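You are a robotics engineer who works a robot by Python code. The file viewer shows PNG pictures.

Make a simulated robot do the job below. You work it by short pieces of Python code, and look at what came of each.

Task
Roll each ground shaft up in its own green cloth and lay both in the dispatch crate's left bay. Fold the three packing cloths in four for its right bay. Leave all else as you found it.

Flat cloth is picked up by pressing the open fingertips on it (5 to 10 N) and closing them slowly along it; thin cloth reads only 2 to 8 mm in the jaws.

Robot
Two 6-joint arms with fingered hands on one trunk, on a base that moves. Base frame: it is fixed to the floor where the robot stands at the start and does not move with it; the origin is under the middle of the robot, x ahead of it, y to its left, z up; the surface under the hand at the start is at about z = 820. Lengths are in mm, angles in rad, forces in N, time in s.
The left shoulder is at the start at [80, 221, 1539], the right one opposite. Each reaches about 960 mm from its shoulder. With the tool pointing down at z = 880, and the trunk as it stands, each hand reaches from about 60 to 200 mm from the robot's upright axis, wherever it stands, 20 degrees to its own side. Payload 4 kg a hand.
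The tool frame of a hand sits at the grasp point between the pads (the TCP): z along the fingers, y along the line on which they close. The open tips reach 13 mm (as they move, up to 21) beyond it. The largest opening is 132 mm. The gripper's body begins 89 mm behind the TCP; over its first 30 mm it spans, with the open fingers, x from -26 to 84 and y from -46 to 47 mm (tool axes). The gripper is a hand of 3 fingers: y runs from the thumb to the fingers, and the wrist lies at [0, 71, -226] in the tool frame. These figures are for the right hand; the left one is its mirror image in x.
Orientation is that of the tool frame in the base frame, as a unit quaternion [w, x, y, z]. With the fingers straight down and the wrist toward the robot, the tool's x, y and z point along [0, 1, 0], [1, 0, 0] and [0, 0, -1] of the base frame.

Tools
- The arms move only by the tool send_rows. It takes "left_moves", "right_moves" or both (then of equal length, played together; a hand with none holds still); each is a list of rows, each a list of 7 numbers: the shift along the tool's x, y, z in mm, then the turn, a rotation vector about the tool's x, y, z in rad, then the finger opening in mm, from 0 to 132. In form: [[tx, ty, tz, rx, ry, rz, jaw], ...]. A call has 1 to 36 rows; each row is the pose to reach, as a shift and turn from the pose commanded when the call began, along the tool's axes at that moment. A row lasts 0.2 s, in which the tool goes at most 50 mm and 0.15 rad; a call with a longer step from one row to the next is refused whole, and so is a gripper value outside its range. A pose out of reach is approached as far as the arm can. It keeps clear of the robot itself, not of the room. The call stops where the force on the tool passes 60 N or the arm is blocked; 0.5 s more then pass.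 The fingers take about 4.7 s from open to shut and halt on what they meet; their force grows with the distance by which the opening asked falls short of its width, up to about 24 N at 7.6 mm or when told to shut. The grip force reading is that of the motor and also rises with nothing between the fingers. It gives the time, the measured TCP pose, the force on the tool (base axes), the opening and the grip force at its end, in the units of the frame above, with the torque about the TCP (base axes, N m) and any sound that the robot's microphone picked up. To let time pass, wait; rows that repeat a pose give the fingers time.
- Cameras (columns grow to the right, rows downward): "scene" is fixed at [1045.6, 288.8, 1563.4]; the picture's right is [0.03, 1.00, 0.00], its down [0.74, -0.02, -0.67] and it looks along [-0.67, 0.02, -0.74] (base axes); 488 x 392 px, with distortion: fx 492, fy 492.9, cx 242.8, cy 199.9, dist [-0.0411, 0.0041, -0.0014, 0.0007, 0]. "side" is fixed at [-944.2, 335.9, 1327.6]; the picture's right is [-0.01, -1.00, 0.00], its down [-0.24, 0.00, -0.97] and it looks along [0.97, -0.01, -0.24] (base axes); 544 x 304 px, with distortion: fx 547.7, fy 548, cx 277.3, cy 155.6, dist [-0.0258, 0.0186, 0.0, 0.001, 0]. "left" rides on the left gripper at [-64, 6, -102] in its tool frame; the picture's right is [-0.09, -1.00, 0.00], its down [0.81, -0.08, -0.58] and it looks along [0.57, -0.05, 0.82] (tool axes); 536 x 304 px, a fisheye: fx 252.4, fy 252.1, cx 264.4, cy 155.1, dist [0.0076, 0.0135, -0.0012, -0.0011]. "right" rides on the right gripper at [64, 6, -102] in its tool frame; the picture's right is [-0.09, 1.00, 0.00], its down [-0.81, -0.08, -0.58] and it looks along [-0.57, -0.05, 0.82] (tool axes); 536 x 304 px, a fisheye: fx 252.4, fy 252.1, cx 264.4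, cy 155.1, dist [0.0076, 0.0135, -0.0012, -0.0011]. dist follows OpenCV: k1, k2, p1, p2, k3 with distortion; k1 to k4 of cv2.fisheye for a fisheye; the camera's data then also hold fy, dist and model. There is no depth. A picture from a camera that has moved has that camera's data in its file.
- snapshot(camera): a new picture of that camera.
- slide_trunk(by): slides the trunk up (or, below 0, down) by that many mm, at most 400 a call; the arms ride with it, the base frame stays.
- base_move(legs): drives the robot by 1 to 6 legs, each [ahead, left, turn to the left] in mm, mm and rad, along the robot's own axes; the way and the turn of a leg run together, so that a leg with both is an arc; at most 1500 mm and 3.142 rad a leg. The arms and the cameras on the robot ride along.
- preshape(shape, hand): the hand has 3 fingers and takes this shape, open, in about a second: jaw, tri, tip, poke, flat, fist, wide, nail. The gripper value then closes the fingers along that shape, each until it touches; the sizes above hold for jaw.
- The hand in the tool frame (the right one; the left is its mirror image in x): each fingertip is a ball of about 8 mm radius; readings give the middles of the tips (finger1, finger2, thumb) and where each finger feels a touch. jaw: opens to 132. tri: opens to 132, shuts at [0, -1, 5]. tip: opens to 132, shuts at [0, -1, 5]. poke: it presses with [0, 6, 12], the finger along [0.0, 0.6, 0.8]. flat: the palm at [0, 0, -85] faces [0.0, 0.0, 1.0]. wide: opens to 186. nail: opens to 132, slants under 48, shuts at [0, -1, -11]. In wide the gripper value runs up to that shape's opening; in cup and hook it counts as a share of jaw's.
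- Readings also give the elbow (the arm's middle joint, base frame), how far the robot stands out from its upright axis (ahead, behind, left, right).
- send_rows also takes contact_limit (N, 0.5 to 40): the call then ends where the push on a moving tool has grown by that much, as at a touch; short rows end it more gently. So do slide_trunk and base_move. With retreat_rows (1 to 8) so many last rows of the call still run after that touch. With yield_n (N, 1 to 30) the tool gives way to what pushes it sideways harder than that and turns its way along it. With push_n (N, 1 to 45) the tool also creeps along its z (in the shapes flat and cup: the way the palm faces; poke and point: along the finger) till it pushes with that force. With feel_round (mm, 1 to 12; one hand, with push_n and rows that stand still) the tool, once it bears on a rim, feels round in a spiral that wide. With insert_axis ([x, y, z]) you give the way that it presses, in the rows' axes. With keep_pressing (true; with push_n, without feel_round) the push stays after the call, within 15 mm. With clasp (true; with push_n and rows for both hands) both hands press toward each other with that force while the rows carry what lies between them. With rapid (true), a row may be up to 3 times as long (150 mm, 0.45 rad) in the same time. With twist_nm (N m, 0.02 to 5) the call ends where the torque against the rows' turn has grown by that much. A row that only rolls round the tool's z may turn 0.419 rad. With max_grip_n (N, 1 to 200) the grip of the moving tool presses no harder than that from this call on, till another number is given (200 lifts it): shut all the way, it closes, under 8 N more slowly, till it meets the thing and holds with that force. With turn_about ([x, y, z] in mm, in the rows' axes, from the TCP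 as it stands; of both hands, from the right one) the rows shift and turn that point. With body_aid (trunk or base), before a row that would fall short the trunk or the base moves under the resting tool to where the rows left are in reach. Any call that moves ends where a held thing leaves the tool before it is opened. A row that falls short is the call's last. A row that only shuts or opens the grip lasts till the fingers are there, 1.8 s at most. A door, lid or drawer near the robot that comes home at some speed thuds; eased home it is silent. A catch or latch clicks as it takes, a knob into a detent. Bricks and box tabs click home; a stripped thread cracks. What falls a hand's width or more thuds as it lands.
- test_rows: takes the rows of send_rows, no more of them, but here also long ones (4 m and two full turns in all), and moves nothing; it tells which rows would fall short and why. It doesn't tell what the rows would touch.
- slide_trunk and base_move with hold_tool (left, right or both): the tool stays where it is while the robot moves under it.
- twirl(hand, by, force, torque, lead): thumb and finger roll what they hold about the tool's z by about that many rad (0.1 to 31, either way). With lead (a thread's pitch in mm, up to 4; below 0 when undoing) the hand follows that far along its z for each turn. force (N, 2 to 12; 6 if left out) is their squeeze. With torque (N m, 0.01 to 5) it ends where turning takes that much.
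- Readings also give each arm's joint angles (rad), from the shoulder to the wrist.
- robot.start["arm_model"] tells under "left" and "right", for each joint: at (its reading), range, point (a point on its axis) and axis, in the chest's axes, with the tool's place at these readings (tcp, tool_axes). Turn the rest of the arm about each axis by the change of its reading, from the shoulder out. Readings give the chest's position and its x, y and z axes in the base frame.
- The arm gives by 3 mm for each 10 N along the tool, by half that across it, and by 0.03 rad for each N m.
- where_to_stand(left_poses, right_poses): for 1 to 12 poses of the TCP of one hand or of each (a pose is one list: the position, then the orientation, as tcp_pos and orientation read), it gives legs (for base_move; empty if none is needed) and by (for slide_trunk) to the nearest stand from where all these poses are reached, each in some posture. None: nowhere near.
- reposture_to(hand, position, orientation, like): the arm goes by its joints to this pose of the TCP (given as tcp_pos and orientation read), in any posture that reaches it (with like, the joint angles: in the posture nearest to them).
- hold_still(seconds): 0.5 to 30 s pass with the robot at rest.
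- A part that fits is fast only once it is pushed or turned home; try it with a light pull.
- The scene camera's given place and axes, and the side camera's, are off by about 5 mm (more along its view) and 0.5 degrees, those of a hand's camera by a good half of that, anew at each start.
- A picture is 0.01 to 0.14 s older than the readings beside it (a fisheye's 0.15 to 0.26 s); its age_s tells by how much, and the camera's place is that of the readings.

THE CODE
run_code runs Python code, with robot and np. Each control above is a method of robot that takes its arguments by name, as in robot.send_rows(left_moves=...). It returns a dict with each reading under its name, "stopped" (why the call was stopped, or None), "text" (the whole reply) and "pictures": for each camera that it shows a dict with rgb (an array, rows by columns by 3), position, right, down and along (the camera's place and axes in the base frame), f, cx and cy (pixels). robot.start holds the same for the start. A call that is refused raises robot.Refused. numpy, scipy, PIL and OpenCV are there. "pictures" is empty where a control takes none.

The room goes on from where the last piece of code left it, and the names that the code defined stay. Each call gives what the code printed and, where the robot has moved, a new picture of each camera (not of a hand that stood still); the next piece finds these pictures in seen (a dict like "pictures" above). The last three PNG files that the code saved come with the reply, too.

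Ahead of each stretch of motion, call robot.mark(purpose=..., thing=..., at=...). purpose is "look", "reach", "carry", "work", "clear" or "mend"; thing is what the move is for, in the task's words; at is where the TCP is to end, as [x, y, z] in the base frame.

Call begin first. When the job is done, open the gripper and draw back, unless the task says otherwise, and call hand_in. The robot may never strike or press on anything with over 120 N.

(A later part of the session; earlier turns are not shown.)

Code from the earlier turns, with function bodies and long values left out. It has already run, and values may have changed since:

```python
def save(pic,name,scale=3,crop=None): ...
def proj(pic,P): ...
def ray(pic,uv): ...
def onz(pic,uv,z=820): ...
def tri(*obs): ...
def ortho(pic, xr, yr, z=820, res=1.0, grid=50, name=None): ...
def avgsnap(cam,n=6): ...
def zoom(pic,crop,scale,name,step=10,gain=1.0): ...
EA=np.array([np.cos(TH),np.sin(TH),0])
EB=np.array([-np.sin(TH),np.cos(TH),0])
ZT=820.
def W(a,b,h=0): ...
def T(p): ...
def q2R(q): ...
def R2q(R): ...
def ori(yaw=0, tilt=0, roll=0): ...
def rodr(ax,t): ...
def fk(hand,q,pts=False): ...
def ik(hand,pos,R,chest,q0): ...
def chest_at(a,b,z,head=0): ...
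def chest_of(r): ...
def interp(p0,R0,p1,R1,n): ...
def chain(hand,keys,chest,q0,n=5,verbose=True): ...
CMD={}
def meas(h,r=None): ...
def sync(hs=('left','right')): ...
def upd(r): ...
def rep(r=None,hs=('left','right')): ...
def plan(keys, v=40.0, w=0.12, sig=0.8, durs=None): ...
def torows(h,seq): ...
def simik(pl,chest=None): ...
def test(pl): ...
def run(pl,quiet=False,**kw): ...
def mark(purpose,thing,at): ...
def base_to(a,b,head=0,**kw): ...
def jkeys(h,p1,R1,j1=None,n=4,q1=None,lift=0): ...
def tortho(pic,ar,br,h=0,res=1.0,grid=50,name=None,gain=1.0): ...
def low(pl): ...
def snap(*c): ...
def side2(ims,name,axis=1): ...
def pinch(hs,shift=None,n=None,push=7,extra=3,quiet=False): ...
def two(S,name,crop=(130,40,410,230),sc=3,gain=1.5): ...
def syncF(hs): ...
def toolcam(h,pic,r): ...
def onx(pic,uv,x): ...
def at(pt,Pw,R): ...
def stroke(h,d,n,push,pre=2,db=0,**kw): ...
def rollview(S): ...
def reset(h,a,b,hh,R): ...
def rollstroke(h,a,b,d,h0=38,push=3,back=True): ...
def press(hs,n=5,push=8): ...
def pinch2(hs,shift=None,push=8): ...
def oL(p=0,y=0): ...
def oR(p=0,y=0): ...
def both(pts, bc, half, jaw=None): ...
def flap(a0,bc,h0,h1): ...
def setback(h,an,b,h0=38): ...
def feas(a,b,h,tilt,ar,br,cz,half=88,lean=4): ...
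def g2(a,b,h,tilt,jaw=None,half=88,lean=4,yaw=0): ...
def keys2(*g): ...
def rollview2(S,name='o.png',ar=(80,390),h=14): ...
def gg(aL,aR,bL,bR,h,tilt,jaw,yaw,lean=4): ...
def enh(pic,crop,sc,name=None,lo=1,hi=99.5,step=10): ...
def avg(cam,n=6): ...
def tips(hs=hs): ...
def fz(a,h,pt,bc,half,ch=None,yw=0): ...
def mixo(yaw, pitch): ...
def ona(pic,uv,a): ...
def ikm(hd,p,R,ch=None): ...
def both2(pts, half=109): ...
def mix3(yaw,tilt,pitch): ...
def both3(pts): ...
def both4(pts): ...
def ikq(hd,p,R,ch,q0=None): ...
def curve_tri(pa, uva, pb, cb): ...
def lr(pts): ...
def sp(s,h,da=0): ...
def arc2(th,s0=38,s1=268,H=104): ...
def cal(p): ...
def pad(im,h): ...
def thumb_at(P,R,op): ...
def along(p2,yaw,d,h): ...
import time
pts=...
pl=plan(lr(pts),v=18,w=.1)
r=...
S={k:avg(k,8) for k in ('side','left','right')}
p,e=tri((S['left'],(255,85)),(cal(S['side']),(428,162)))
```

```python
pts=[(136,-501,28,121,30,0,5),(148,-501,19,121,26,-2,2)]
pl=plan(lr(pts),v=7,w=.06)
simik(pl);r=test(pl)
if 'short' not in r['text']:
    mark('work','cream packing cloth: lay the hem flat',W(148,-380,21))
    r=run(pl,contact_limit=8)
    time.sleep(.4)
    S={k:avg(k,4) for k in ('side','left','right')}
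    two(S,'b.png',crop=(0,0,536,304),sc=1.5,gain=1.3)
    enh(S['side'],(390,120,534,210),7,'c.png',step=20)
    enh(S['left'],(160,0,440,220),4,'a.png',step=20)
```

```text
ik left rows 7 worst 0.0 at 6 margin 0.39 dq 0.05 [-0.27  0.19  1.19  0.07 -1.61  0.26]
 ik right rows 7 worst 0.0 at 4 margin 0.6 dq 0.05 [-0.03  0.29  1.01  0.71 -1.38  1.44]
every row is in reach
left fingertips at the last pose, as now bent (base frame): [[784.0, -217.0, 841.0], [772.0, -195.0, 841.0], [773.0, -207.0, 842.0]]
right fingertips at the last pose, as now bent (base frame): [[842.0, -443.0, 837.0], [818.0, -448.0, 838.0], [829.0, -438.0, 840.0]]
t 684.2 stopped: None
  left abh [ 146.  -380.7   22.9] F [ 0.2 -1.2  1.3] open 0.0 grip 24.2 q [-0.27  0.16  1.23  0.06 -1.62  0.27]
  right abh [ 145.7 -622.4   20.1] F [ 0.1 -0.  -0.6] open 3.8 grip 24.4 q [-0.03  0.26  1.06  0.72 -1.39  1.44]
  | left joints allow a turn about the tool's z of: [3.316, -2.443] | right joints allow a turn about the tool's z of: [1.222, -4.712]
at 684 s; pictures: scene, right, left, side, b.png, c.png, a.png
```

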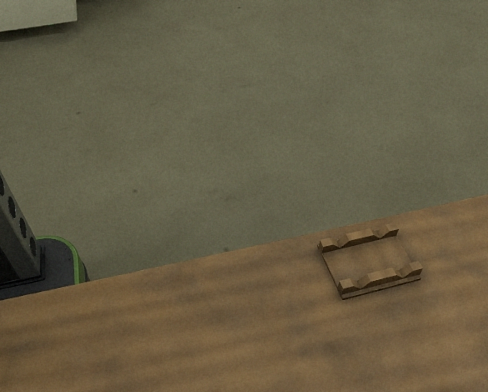

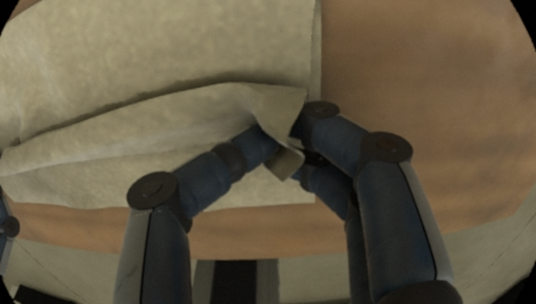

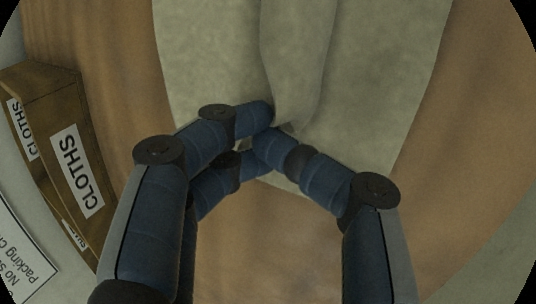

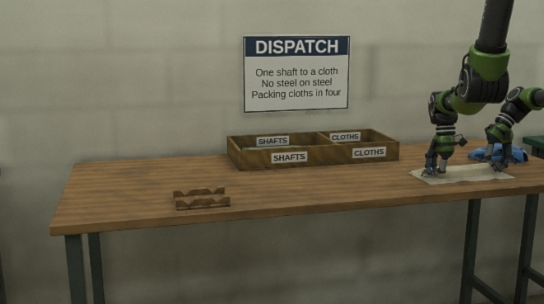

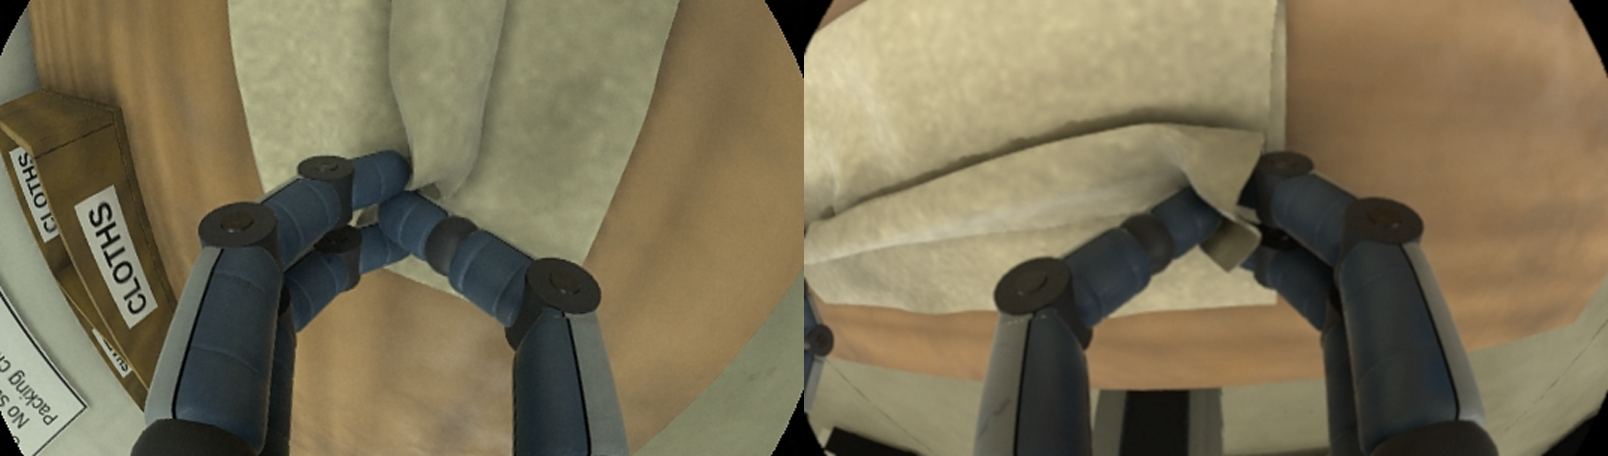

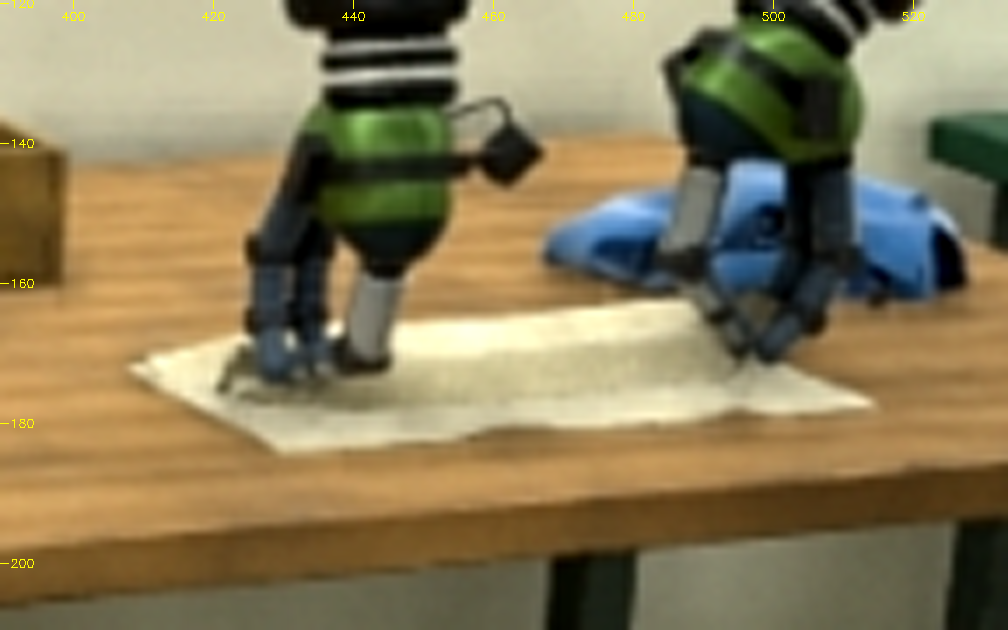

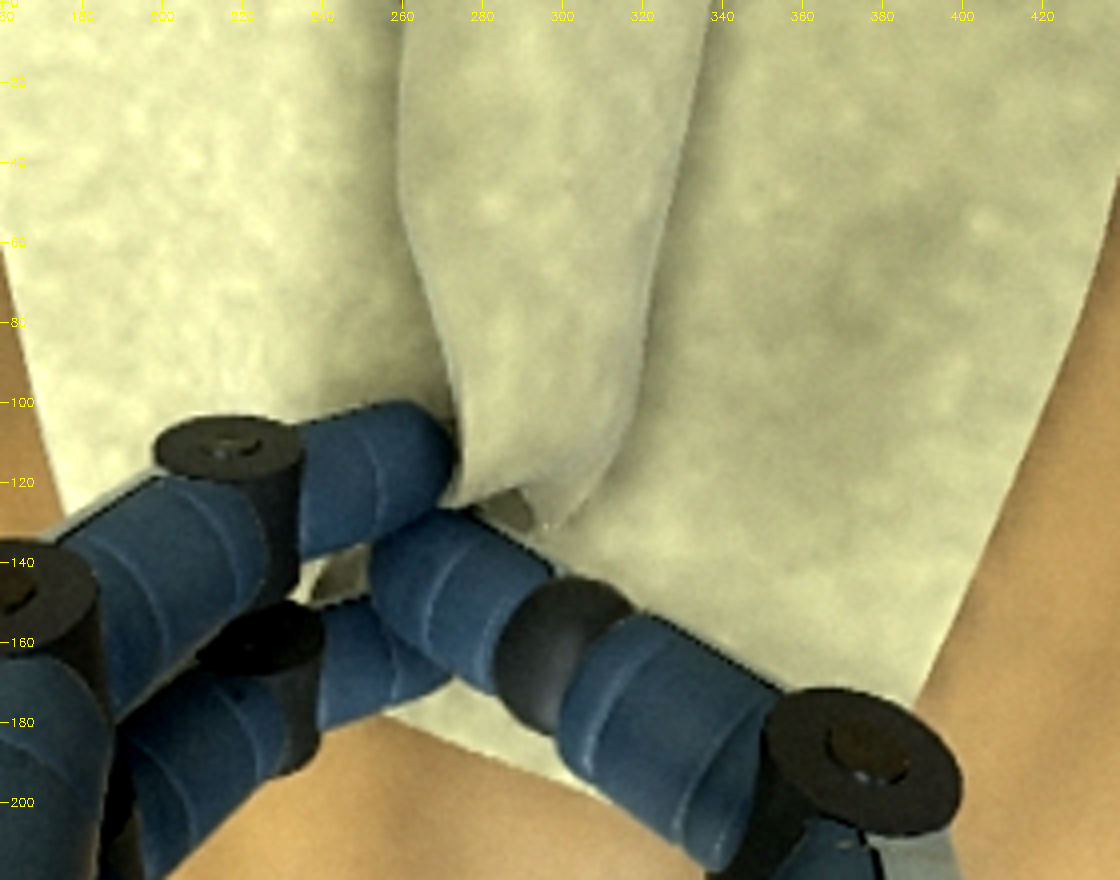

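```python
for uv in [(337,0),(320,90),(300,129)]: print(uv,T(onz(S['left'],uv,ZT+6)).round(0))
for uv in [(160,30),(175,120)]: print('fold',uv,T(onz(S['left'],uv,ZT+8)).round(0))
pts=[(128,-501,19,121,26,-2,2),(106,-501,19,121,26,-2,2)]
pl=plan(lr(pts),v=9,w=.06)
mark('work','cream packing cloth: bring the hem to the lower edge',W(106,-380,21))
r=run(pl,contact_limit=8)
time.sleep(.4)
S={k:avg(k,4) for k in ('side','left','right')}
two(S,'b.png',crop=(0,0,536,304),sc=1.5,gain=1.3)
enh(S['side'],(390,120,534,210),7,'c.png',step=20)
enh(S['left'],(160,0,440,220),4,'a.png',step=20)
```

```text
(337, 0) [ 127. -449.    6.]
(320, 90) [ 128. -407.    6.]
(300, 129) [ 134. -384.    6.]
fold (160, 30) [ 228. -425.    8.]
fold (175, 120) [ 220. -365.    8.]
t 686.6 stopped: None
  left abh [ 104.9 -380.4   22. ] F [ 0.6 -1.3 -0.5] open 0.0 grip 24.1 q [-0.3   0.05  1.36  0.07 -1.65  0.3 ]
  right abh [ 104.3 -622.3   20.6] F [ 0.6  0.1 -0.8] open 3.8 grip 24.0 q [-0.03  0.13  1.24  0.71 -1.42  1.48]
  | left joints allow a turn about the tool's z of: [3.316, -2.443] | right joints allow a turn about the tool's z of: [1.222, -4.712]
at 687 s; pictures: scene, right, left, side, b.png, c.png, a.png
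```

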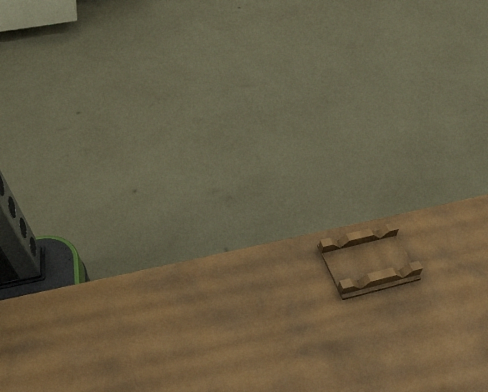

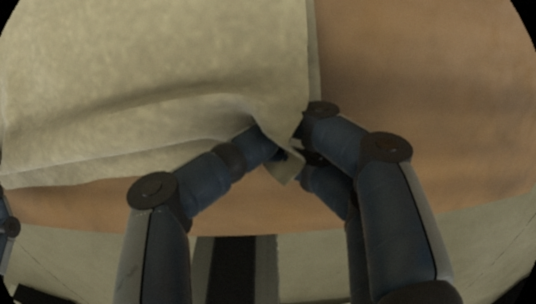

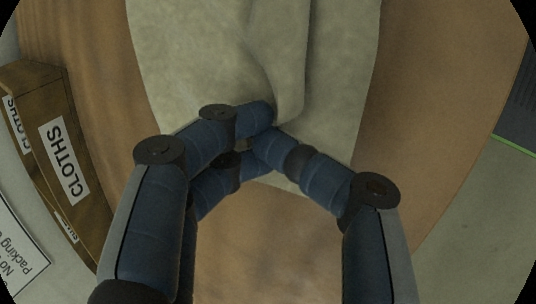

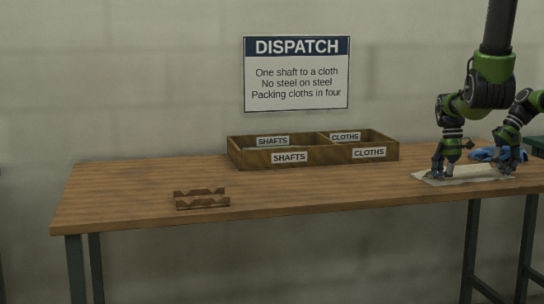

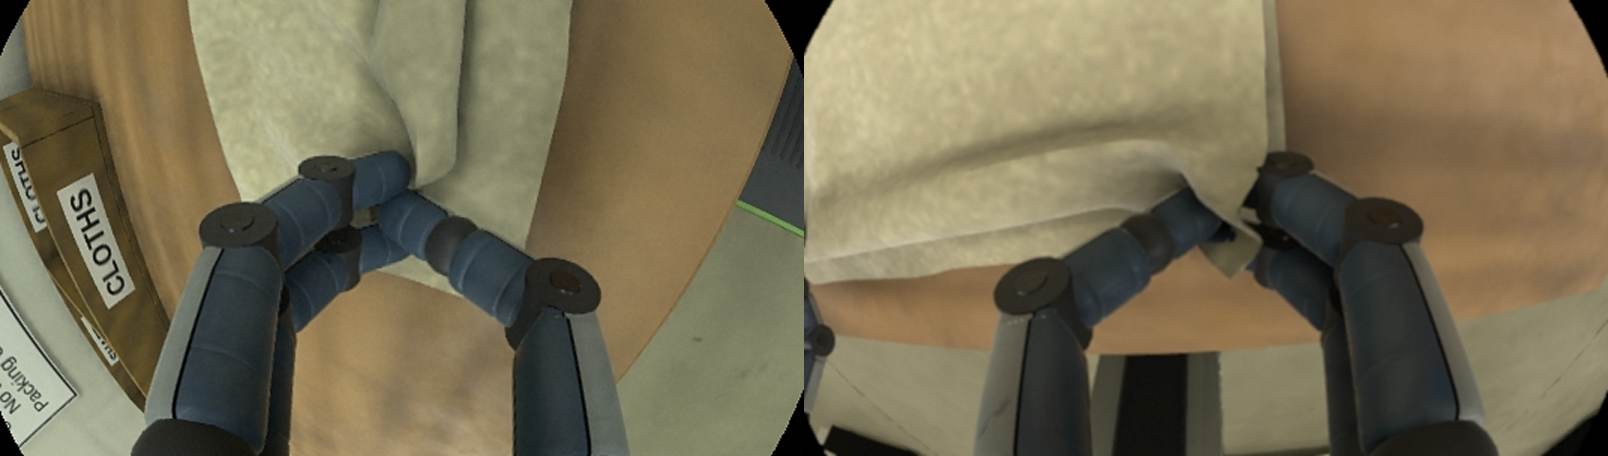

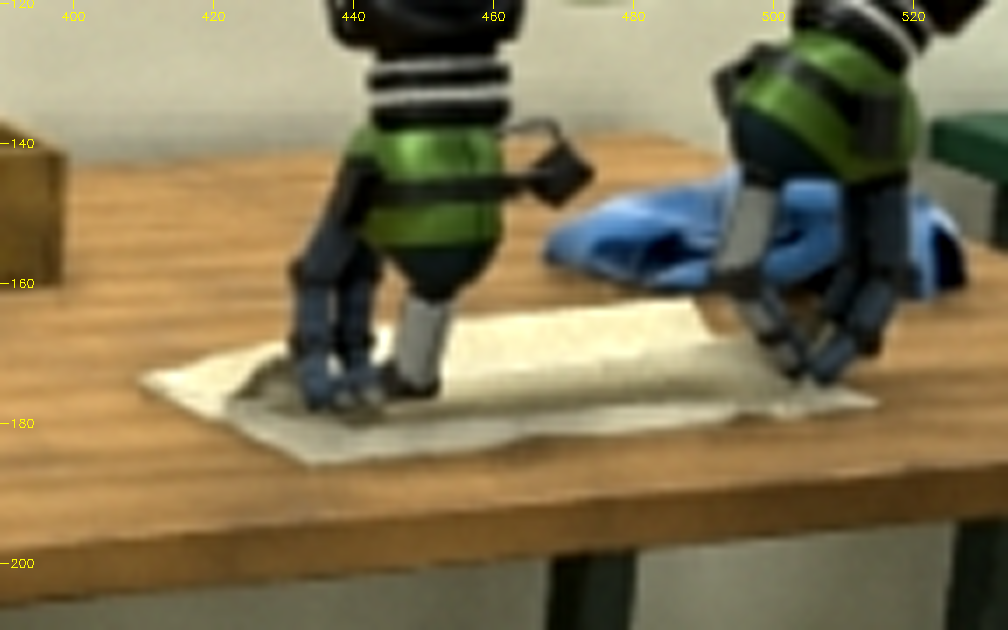

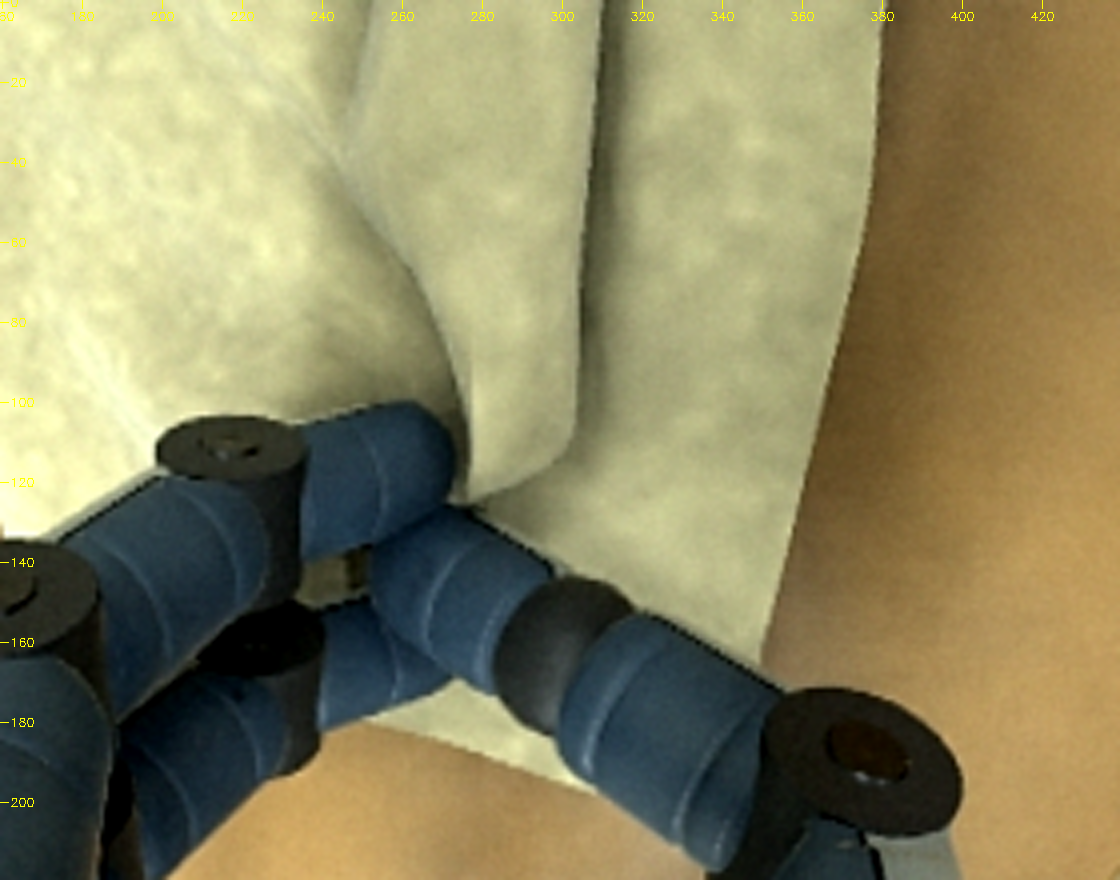

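```python
pts=[(100,-501,46,121,36,4,6),(40,-501,56,121,42,6,6),(-26,-501,40,121,42,4,4),(-30,-501,22,121,40,2,2)]
pl=plan(lr(pts),v=16,w=.08)
simik(pl);r=test(pl)
if 'short' not in r['text']:
    mark('mend','cream packing cloth: bring the held hem over the table edge',W(-30,-380,24))
    r=run(pl)
    time.sleep(.4)
    S={k:avg(k,4) for k in ('side','left','right')}
    two(S,'b.png',crop=(0,0,536,304),sc=1.5,gain=1.3)
    enh(S['side'],(410,140,544,225),7,'c.png',step=20)
    enh(S['left'],(160,0,440,220),4,'a.png',step=20)
```

```text
ik left rows 14 worst 0.0 at 0 margin 0.37 dq 0.09 [-0.55 -0.38  1.72  0.   -1.34  0.55]
 ik right rows 14 worst 0.0 at 13 margin 0.59 dq 0.09 [-0.05 -0.26  1.65  0.71 -1.37  1.47]
every row is in reach
left fingertips at the last pose, as now bent (base frame): [[611.0, -258.0, 845.0], [600.0, -236.0, 844.0], [600.0, -248.0, 844.0]]
right fingertips at the last pose, as now bent (base frame): [[669.0, -485.0, 840.0], [646.0, -489.0, 839.0], [655.0, -480.0, 843.0]]
t 689.9 stopped: None
  left abh [ -32.4 -379.7   24.5] F [ 0.2 -1.5  0.2] open 0.0 grip 23.6 q [-0.57 -0.4   1.74 -0.   -1.33  0.57]
  right abh [ -32.9 -622.1   23.1] F [ 0.2  0.6 -0.4] open 3.8 grip 23.6 q [-0.05 -0.27  1.66  0.71 -1.38  1.46]
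  | left joints allow a turn about the tool's z of: [3.84, -1.92] | right joints allow a turn about the tool's z of: [1.047, -1.222]
at 690 s; pictures: scene, right, left, side, b.png, c.png, a.png
```

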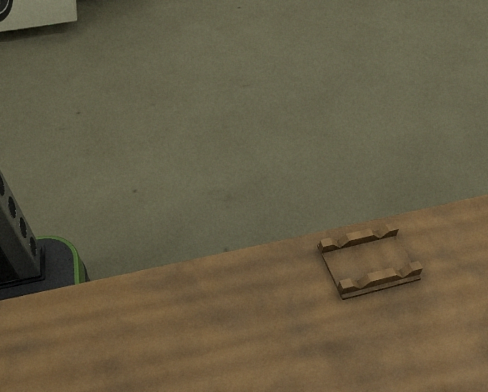

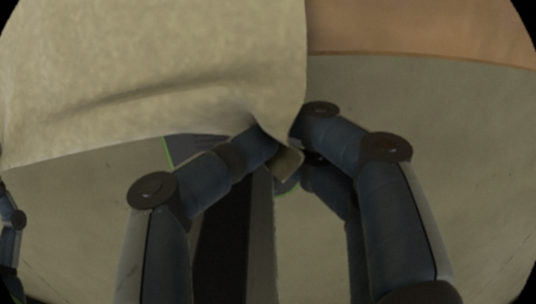

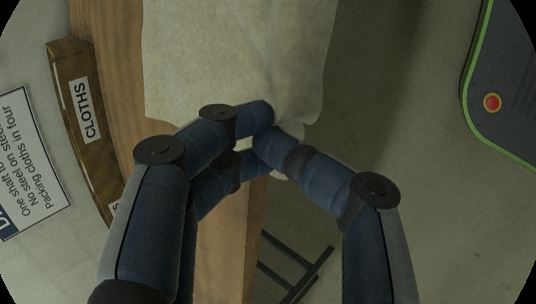

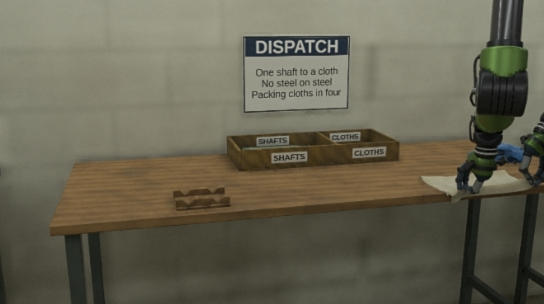

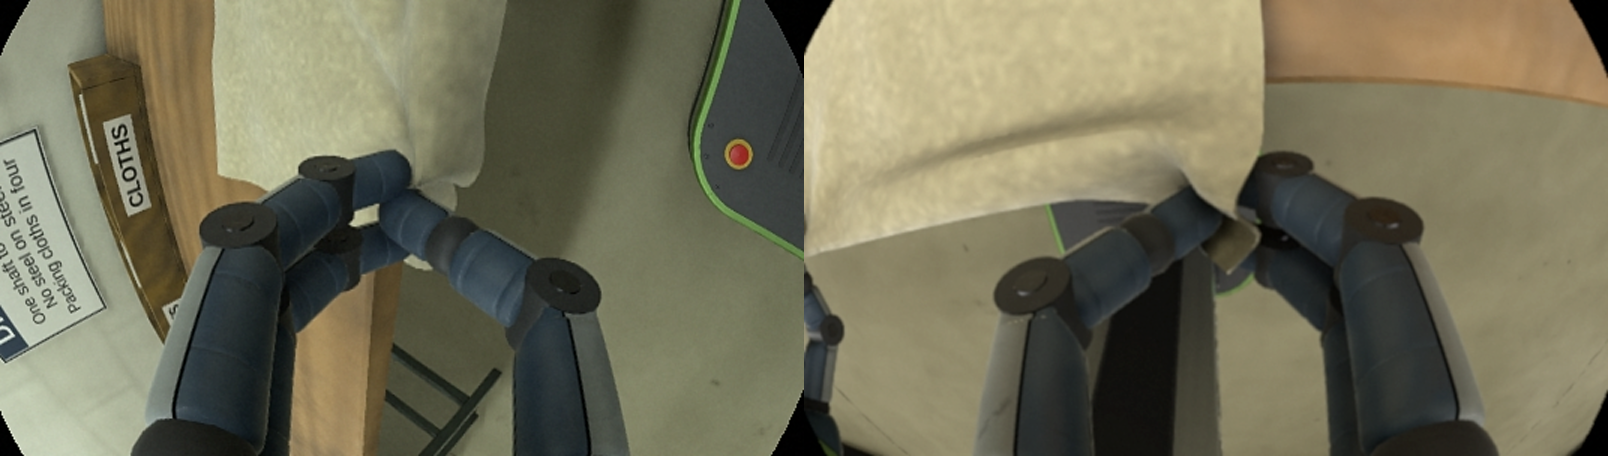

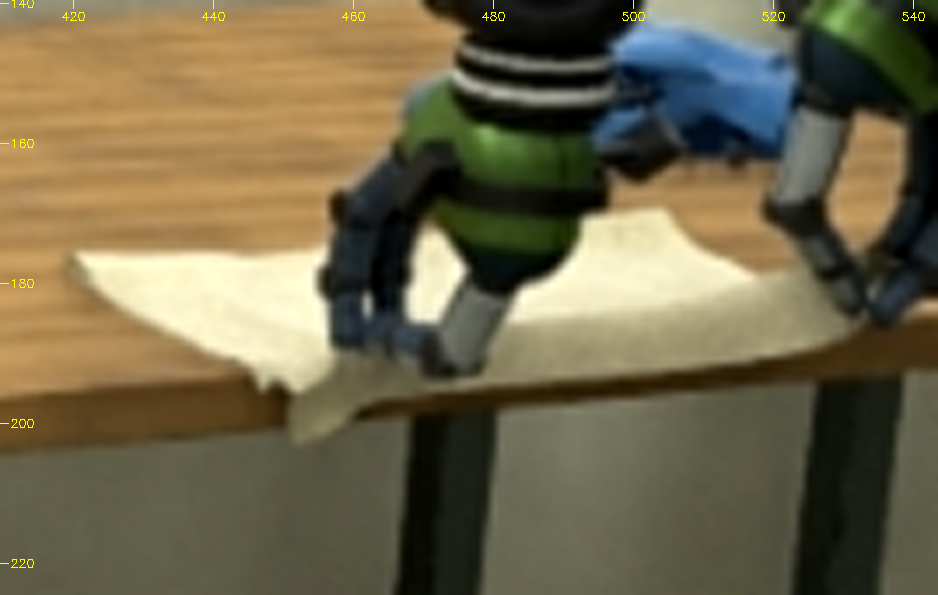

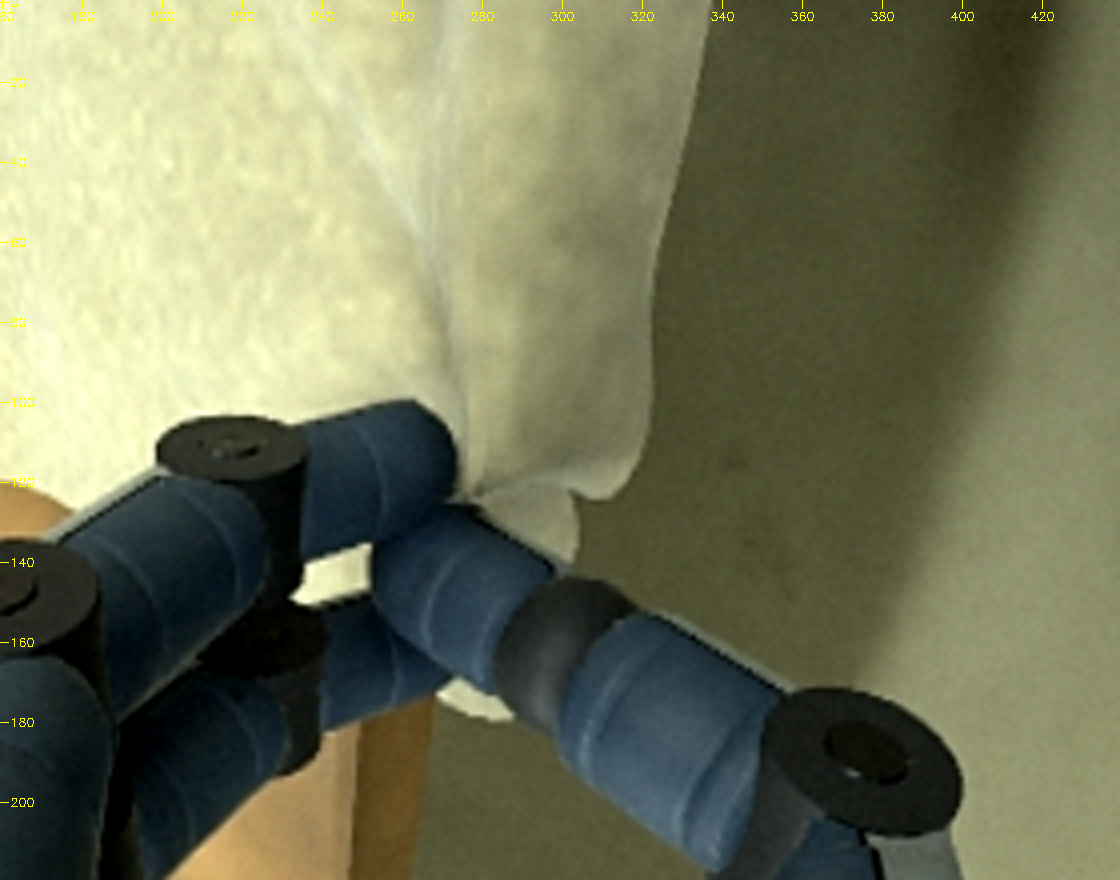

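```python
kL=[(W(8,-382,20),ori(0,34),0)]
kR=[(W(2,-622,18),oR(0),0)]
pl=plan({'left':kL,'right':kR},v=10,w=.08)
mark('mend','cream packing cloth: rest the hem on the table edge',W(8,-382,20))
r=run(pl,contact_limit=8)
kL=[(W(7,-380,22),ori(0,34),14),(W(0,-372,48),ori(0,40),22),(W(-40,-358,62),ori(0,52),30),(W(-62,-352,45),ori(0,55),32)]
kR=[(W(2,-632,19),oR(0),18),(W(0,-642,46),mix3(-84,0,4),28),(W(-36,-640,70),mix3(-40,0,36),30),(W(-62,-636,45),ori(0,55),32)]
pl=plan({'left':kL,'right':kR},v=16,w=.13)
simik(pl);r=test(pl)
if 'short' not in r['text']:
    mark('clear','cream packing cloth: let go to take the corner tips',W(-62,-352,45))
    r=run(pl)
    time.sleep(.4)
    S={k:avg(k,4) for k in ('side','left','right')}
    two(S,'b.png',crop=(0,0,536,304),sc=1.5,gain=1.3)
    enh(S['side'],(410,140,544,225),7,'c.png',step=20)
```

```text
t 692.5 stopped: None
  left abh [   5.9 -382.4   21. ] F [-0.9 -1.6  1. ] open 0.0 grip 24.0 q [-0.45 -0.26  1.65  0.04 -1.48  0.45]
  right abh [-3.000e-01 -6.218e+02  1.880e+01] F [-0.1  0.1 -0.6] open 3.8 grip 23.6 q [-0.04 -0.17  1.56  0.71 -1.4   1.48]
  | left joints allow a turn about the tool's z of: [3.665, -2.094] | right joints allow a turn about the tool's z of: [1.222, -1.222]
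 ik left rows 21 worst 0.0 at 0 margin 0.52 dq 0.06 [-0.71 -0.58  1.8  -0.19 -1.03  0.79]
 ik right rows 21 worst 0.0 at 19 margin 0.49 dq 0.11 [-0.6  -0.6   1.81 -0.17 -1.    0.68]
every row is in reach
left fingertips at the last pose, as now bent (base frame): [[573.0, -238.0, 867.0], [562.0, -216.0, 865.0], [562.0, -228.0, 865.0]]
right fingertips at the last pose, as now bent (base frame): [[630.0, -492.0, 867.0], [635.0, -516.0, 866.0], [626.0, -505.0, 862.0]]
t 698.1 stopped: None
  left abh [ -63.5 -352.5   45.5] F [-0.3 -1.7  0.3] open 30.5 grip 0.1 q [-0.74 -0.59  1.81 -0.2  -1.03  0.83]
  right abh [ -63.8 -636.6   45.6] F [-3.6  2.1 -3.5] open 30.0 grip 0.0 q [-0.62 -0.62  1.82 -0.18 -0.99  0.7 ]
  | left joints allow a turn about the tool's z of: [4.014, -1.571] | right joints allow a turn about the tool's z of: [2.094, -3.84]
at 698 s; pictures: scene, right, left, side, b.png, c.png
```

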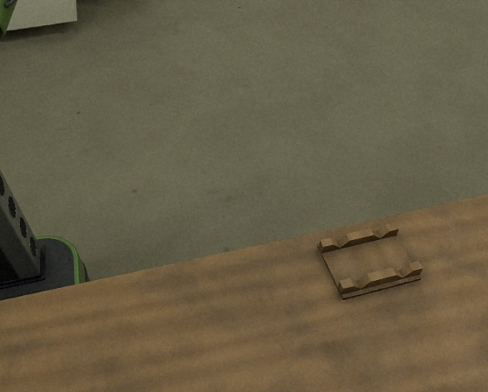

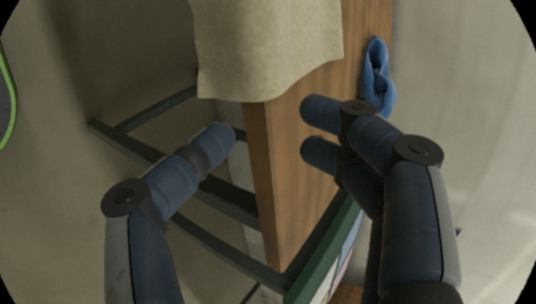

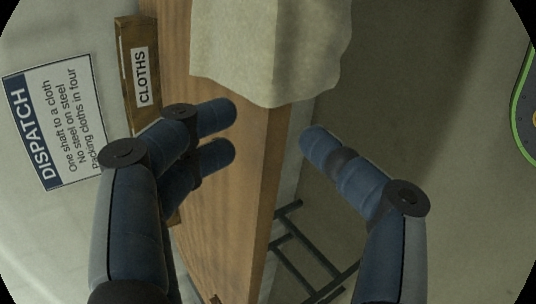

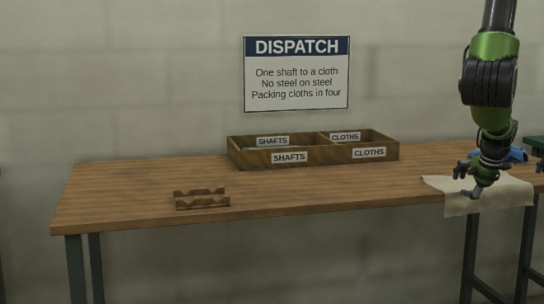

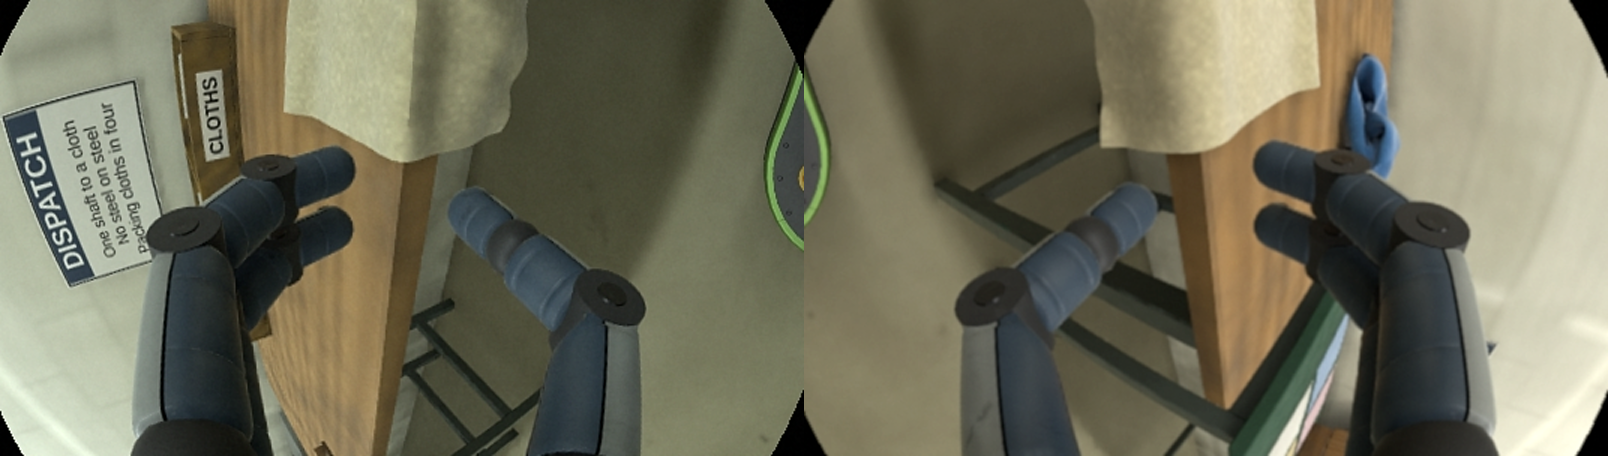

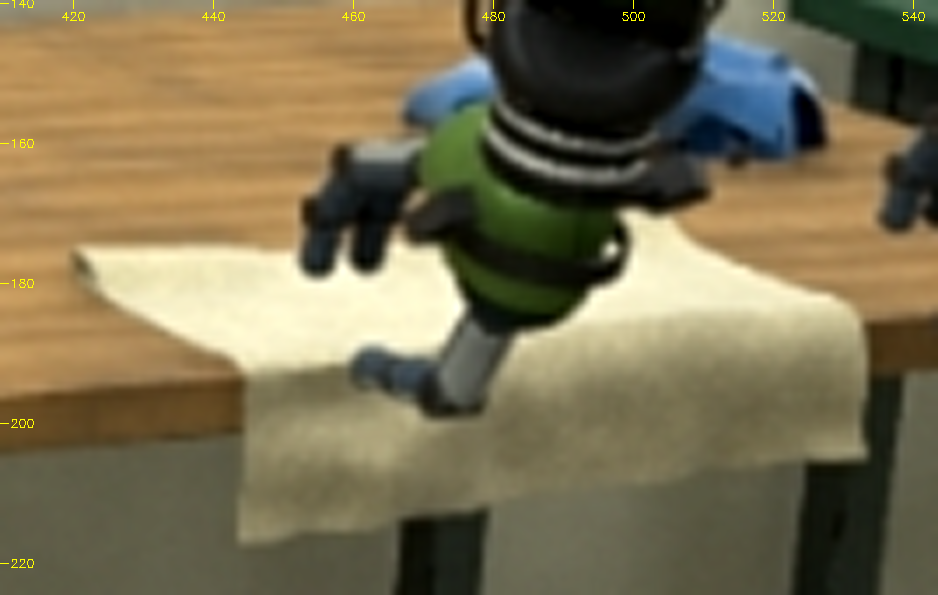

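```python
p,e=tri((S['left'],(335,88)),(cal(S['side']),(443.5,217)));print('L corner',T(p),e)
p,e=tri((S['right'],(198,98)),(cal(S['side']),(533,205)));print('R corner',T(p),e)
print('fold L',T(onz(S['left'],(190,75),ZT+8)).round(0),'fold R',T(onz(S['right'],(343,58),ZT+8)).round(0),T(onz(cal(S['side']),(420.5,176),ZT+8)).round(0),T(onz(cal(S['side']),(505,169.5),ZT+8)).round(0))
R25=ori(0,25)
def thp(a,b,h): return thumb_at(W(a,b,h),R25,30)
kL=[(W(-10,-362,66),ori(0,44),30),(thp(95,-385,40),R25,30),(thp(108,-385,19),R25,30)]
kR=[(W(-10,-626,66),ori(0,44),30),(thp(95,-595,40),R25,30),(thp(108,-595,19),R25,30)]
pl=plan({'left':kL,'right':kR},v=[30,30,12],w=.12)
simik(pl);r=test(pl)
```

```text
L corner [  -0.91409397 -342.52852918  -80.2       ] [1.8, 1.8]
R corner [ -13.56826887 -648.93767046  -62.5       ] [0.1, 0.1]
fold L [ 146. -322.    8.] fold R [ 163. -650.    8.] [ 153. -342.    8.] [ 154. -662.    8.]
 ik left rows 11 worst 0.0 at 7 margin 0.28 dq 0.17 [-0.29  0.14  1.28  0.08 -1.68  0.29]
 ik right rows 11 worst 0.0 at 7 margin 0.27 dq 0.17 [-0.27  0.14  1.29  0.07 -1.68  0.27]
every row is in reach
left fingertips at the last pose, as now bent (base frame): [[780.0, -223.0, 859.0], [775.0, -199.0, 859.0], [735.0, -221.0, 839.0]]
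right fingertips at the last pose, as now bent (base frame): [[823.0, -404.0, 858.0], [829.0, -427.0, 859.0], [783.0, -426.0, 839.0]]
at 698 s; pictures: scene, side
```

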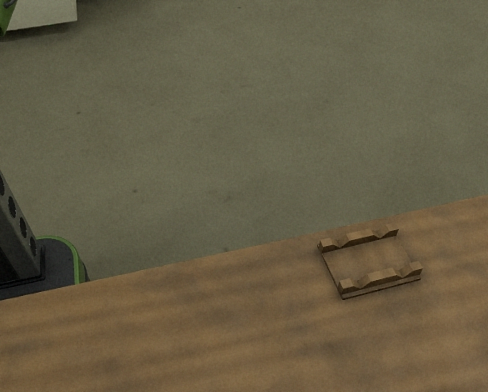

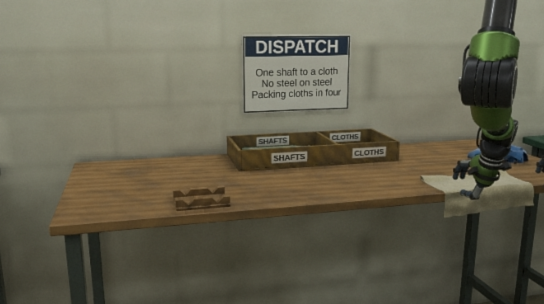

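```python
kL=[(W(-10,-360,66),ori(0,44),30),(thp(102,-375,40),R25,30),(thp(116,-375,18),R25,30)]
kR=[(W(-10,-630,66),ori(0,44),30),(thp(102,-612,40),R25,30),(thp(116,-612,18),R25,30)]
pl=plan({'left':kL,'right':kR},v=[30,30,12],w=.12)
mark('reach','cream packing cloth: thumbs on the doubled part',kL[-1][0])
r=run(pl)
r=press(['left','right'],n=4,push=3);rep(r)
syncF(['left','right'])
pL,RL=CMD['left'];pR,RR=CMD['right']
pl=plan({'left':[(pL+EA*54+EB*18,RL,30)],'right':[(pR+EA*40+EB*18,RR,30)]},v=10)
mark('work','cream packing cloth: slide it back onto the table',pL+EA*54+EB*18)
r=run(pl,push_n=3)
S={k:avg(k,4) for k in ('side','left','right')}
two(S,'b.png',crop=(0,0,536,304),sc=1.5,gain=1.3)
enh(S['side'],(400,130,544,225),7,'c.png',step=20)
```

```text
t 701.6 stopped: None
  left abh [ 134.9 -375.1   32.1] F [-0.6 -0.8  0. ] open 29.8 grip 0.0 q [-0.26  0.13  1.3   0.07 -1.68  0.26]
  right abh [ 133.4 -612.9   32. ] F [-2.   1.1 -2. ] open 29.2 grip 0.1 q [-0.23  0.12  1.32  0.05 -1.68  0.22]
  | left joints allow a turn about the tool's z of: [3.316, -2.443] | right joints allow a turn about the tool's z of: [2.618, -3.142]
t 702.8 stopped: None
  left abh [ 135.9 -374.9   29.5] F [-0.4 -0.4 -0.5] open 30.0 grip 0.1 q [-0.26  0.14  1.29  0.07 -1.67  0.26]
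  right abh [ 135.8 -612.6   28.5] F [-2.   1.5 -2.3] open 29.2 grip 0.0 q [-0.23  0.13  1.3   0.05 -1.67  0.22]
  | left_mean force: [-0.23, -0.77, -0.52] | right_mean force: [-2.27, 0.71, -2.08] | left joints allow a turn about the tool's z of: [3.316, -2.443] | right joints allow a turn about the tool's z of: [2.618, -3.142]
t 705.0 stopped: None
  left abh [ 190.6 -357.4   27.9] F [-0.4 -0.1 -0.3] open 30.8 grip 0.0 q [-0.2   0.29  1.08  0.05 -1.62  0.19]
  right abh [ 176.7 -594.2   25.7] F [-2.5  1.  -1.3] open 30.2 grip 0.1 q [-0.25  0.26  1.11  0.06 -1.62  0.24]
  | left joints allow a turn about the tool's z of: [3.142, -2.618] | right joints allow a turn about the tool's z of: [2.618, -3.142]
at 705 s; pictures: scene, right, left, side, b.png, c.png
```

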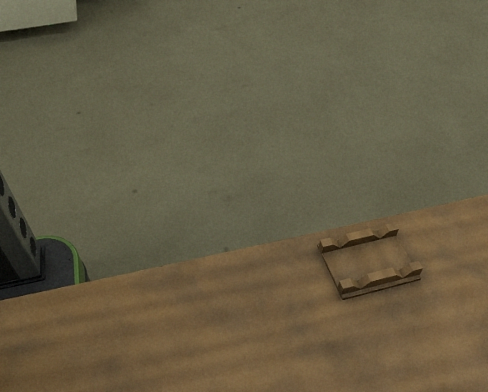

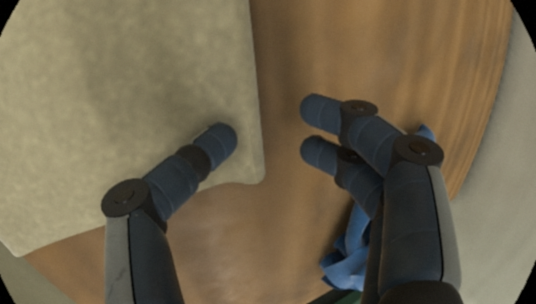

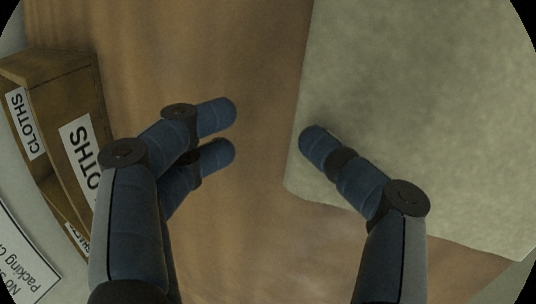

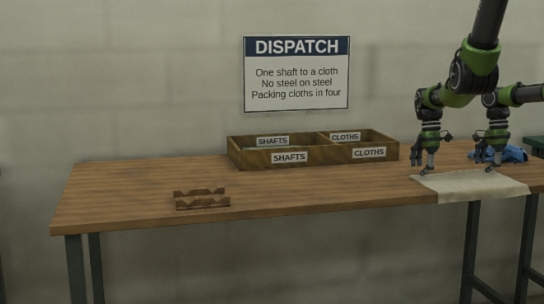

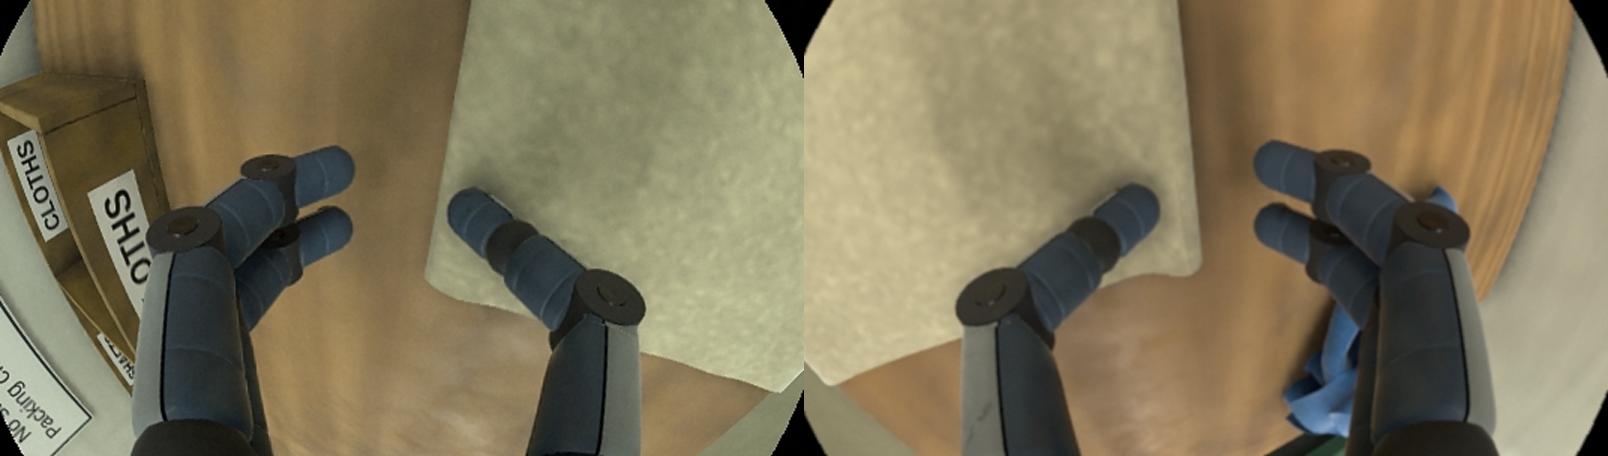

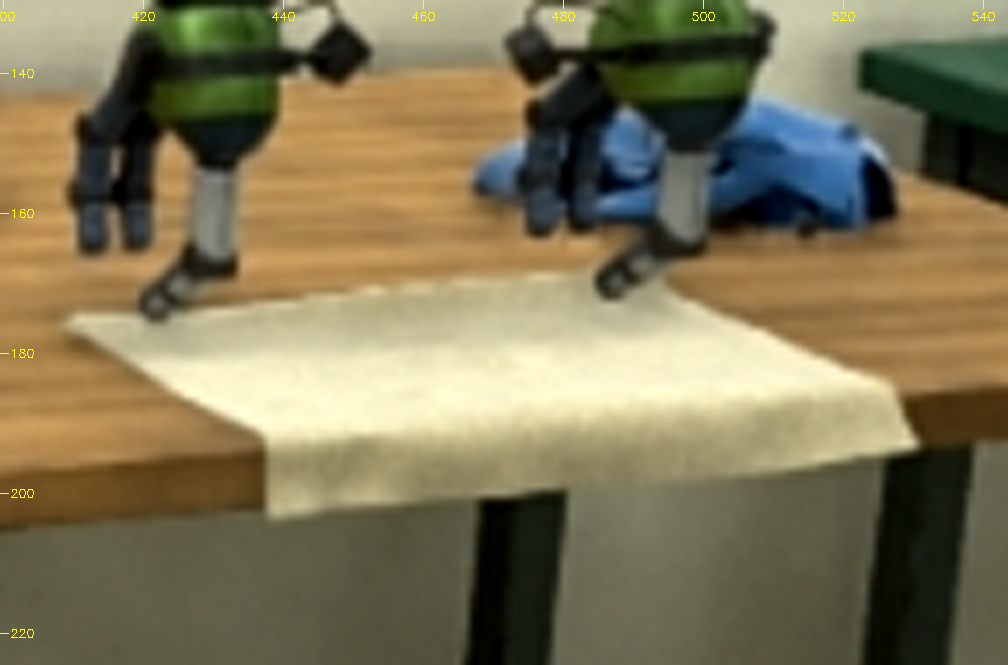

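```python
print('fold L',T(onz(S['left'],(284,186),ZT+6)).round(0),T(onz(S['left'],(313,0),ZT+6)).round(0),'fold R',T(onz(S['right'],(264,178),ZT+6)).round(0),T(onz(S['right'],(249,0),ZT+6)).round(0))
print(T(onz(cal(S['side']),(408.5,176),ZT+5)).round(0),T(onz(cal(S['side']),(437,192),ZT+2)).round(0),T(onz(cal(S['side']),(527,184.5),ZT+2)).round(0))
print(ona(cal(S['side']),(438,204),-8),ona(cal(S['side']),(531,193.5),-15))
S={k:avg(k,8) for k in ('side','left','right')}
a=tortho(S['left'],(-20,220),(-480,-280),h=4,res=.33,gain=1.3);b=tortho(S['right'],(-20,220),(-680,-480),h=4,res=.33,gain=1.3)
side2([a,b],'a.png')
enh(S['side'],(400,165,470,210),14,'c.png',step=10);
```

```text
fold L [ 183. -315.    6.] [ 183. -424.    6.] fold R [ 182. -634.    6.] [ 185. -529.    6.]
[ 172. -309.    5.] [   3. -315.    2.] [   2. -631.    2.]
[  -8.  -314.3  -32.2] [ -15.  -635.3  -22.9]
at 705 s; pictures: a.png, c.png
```

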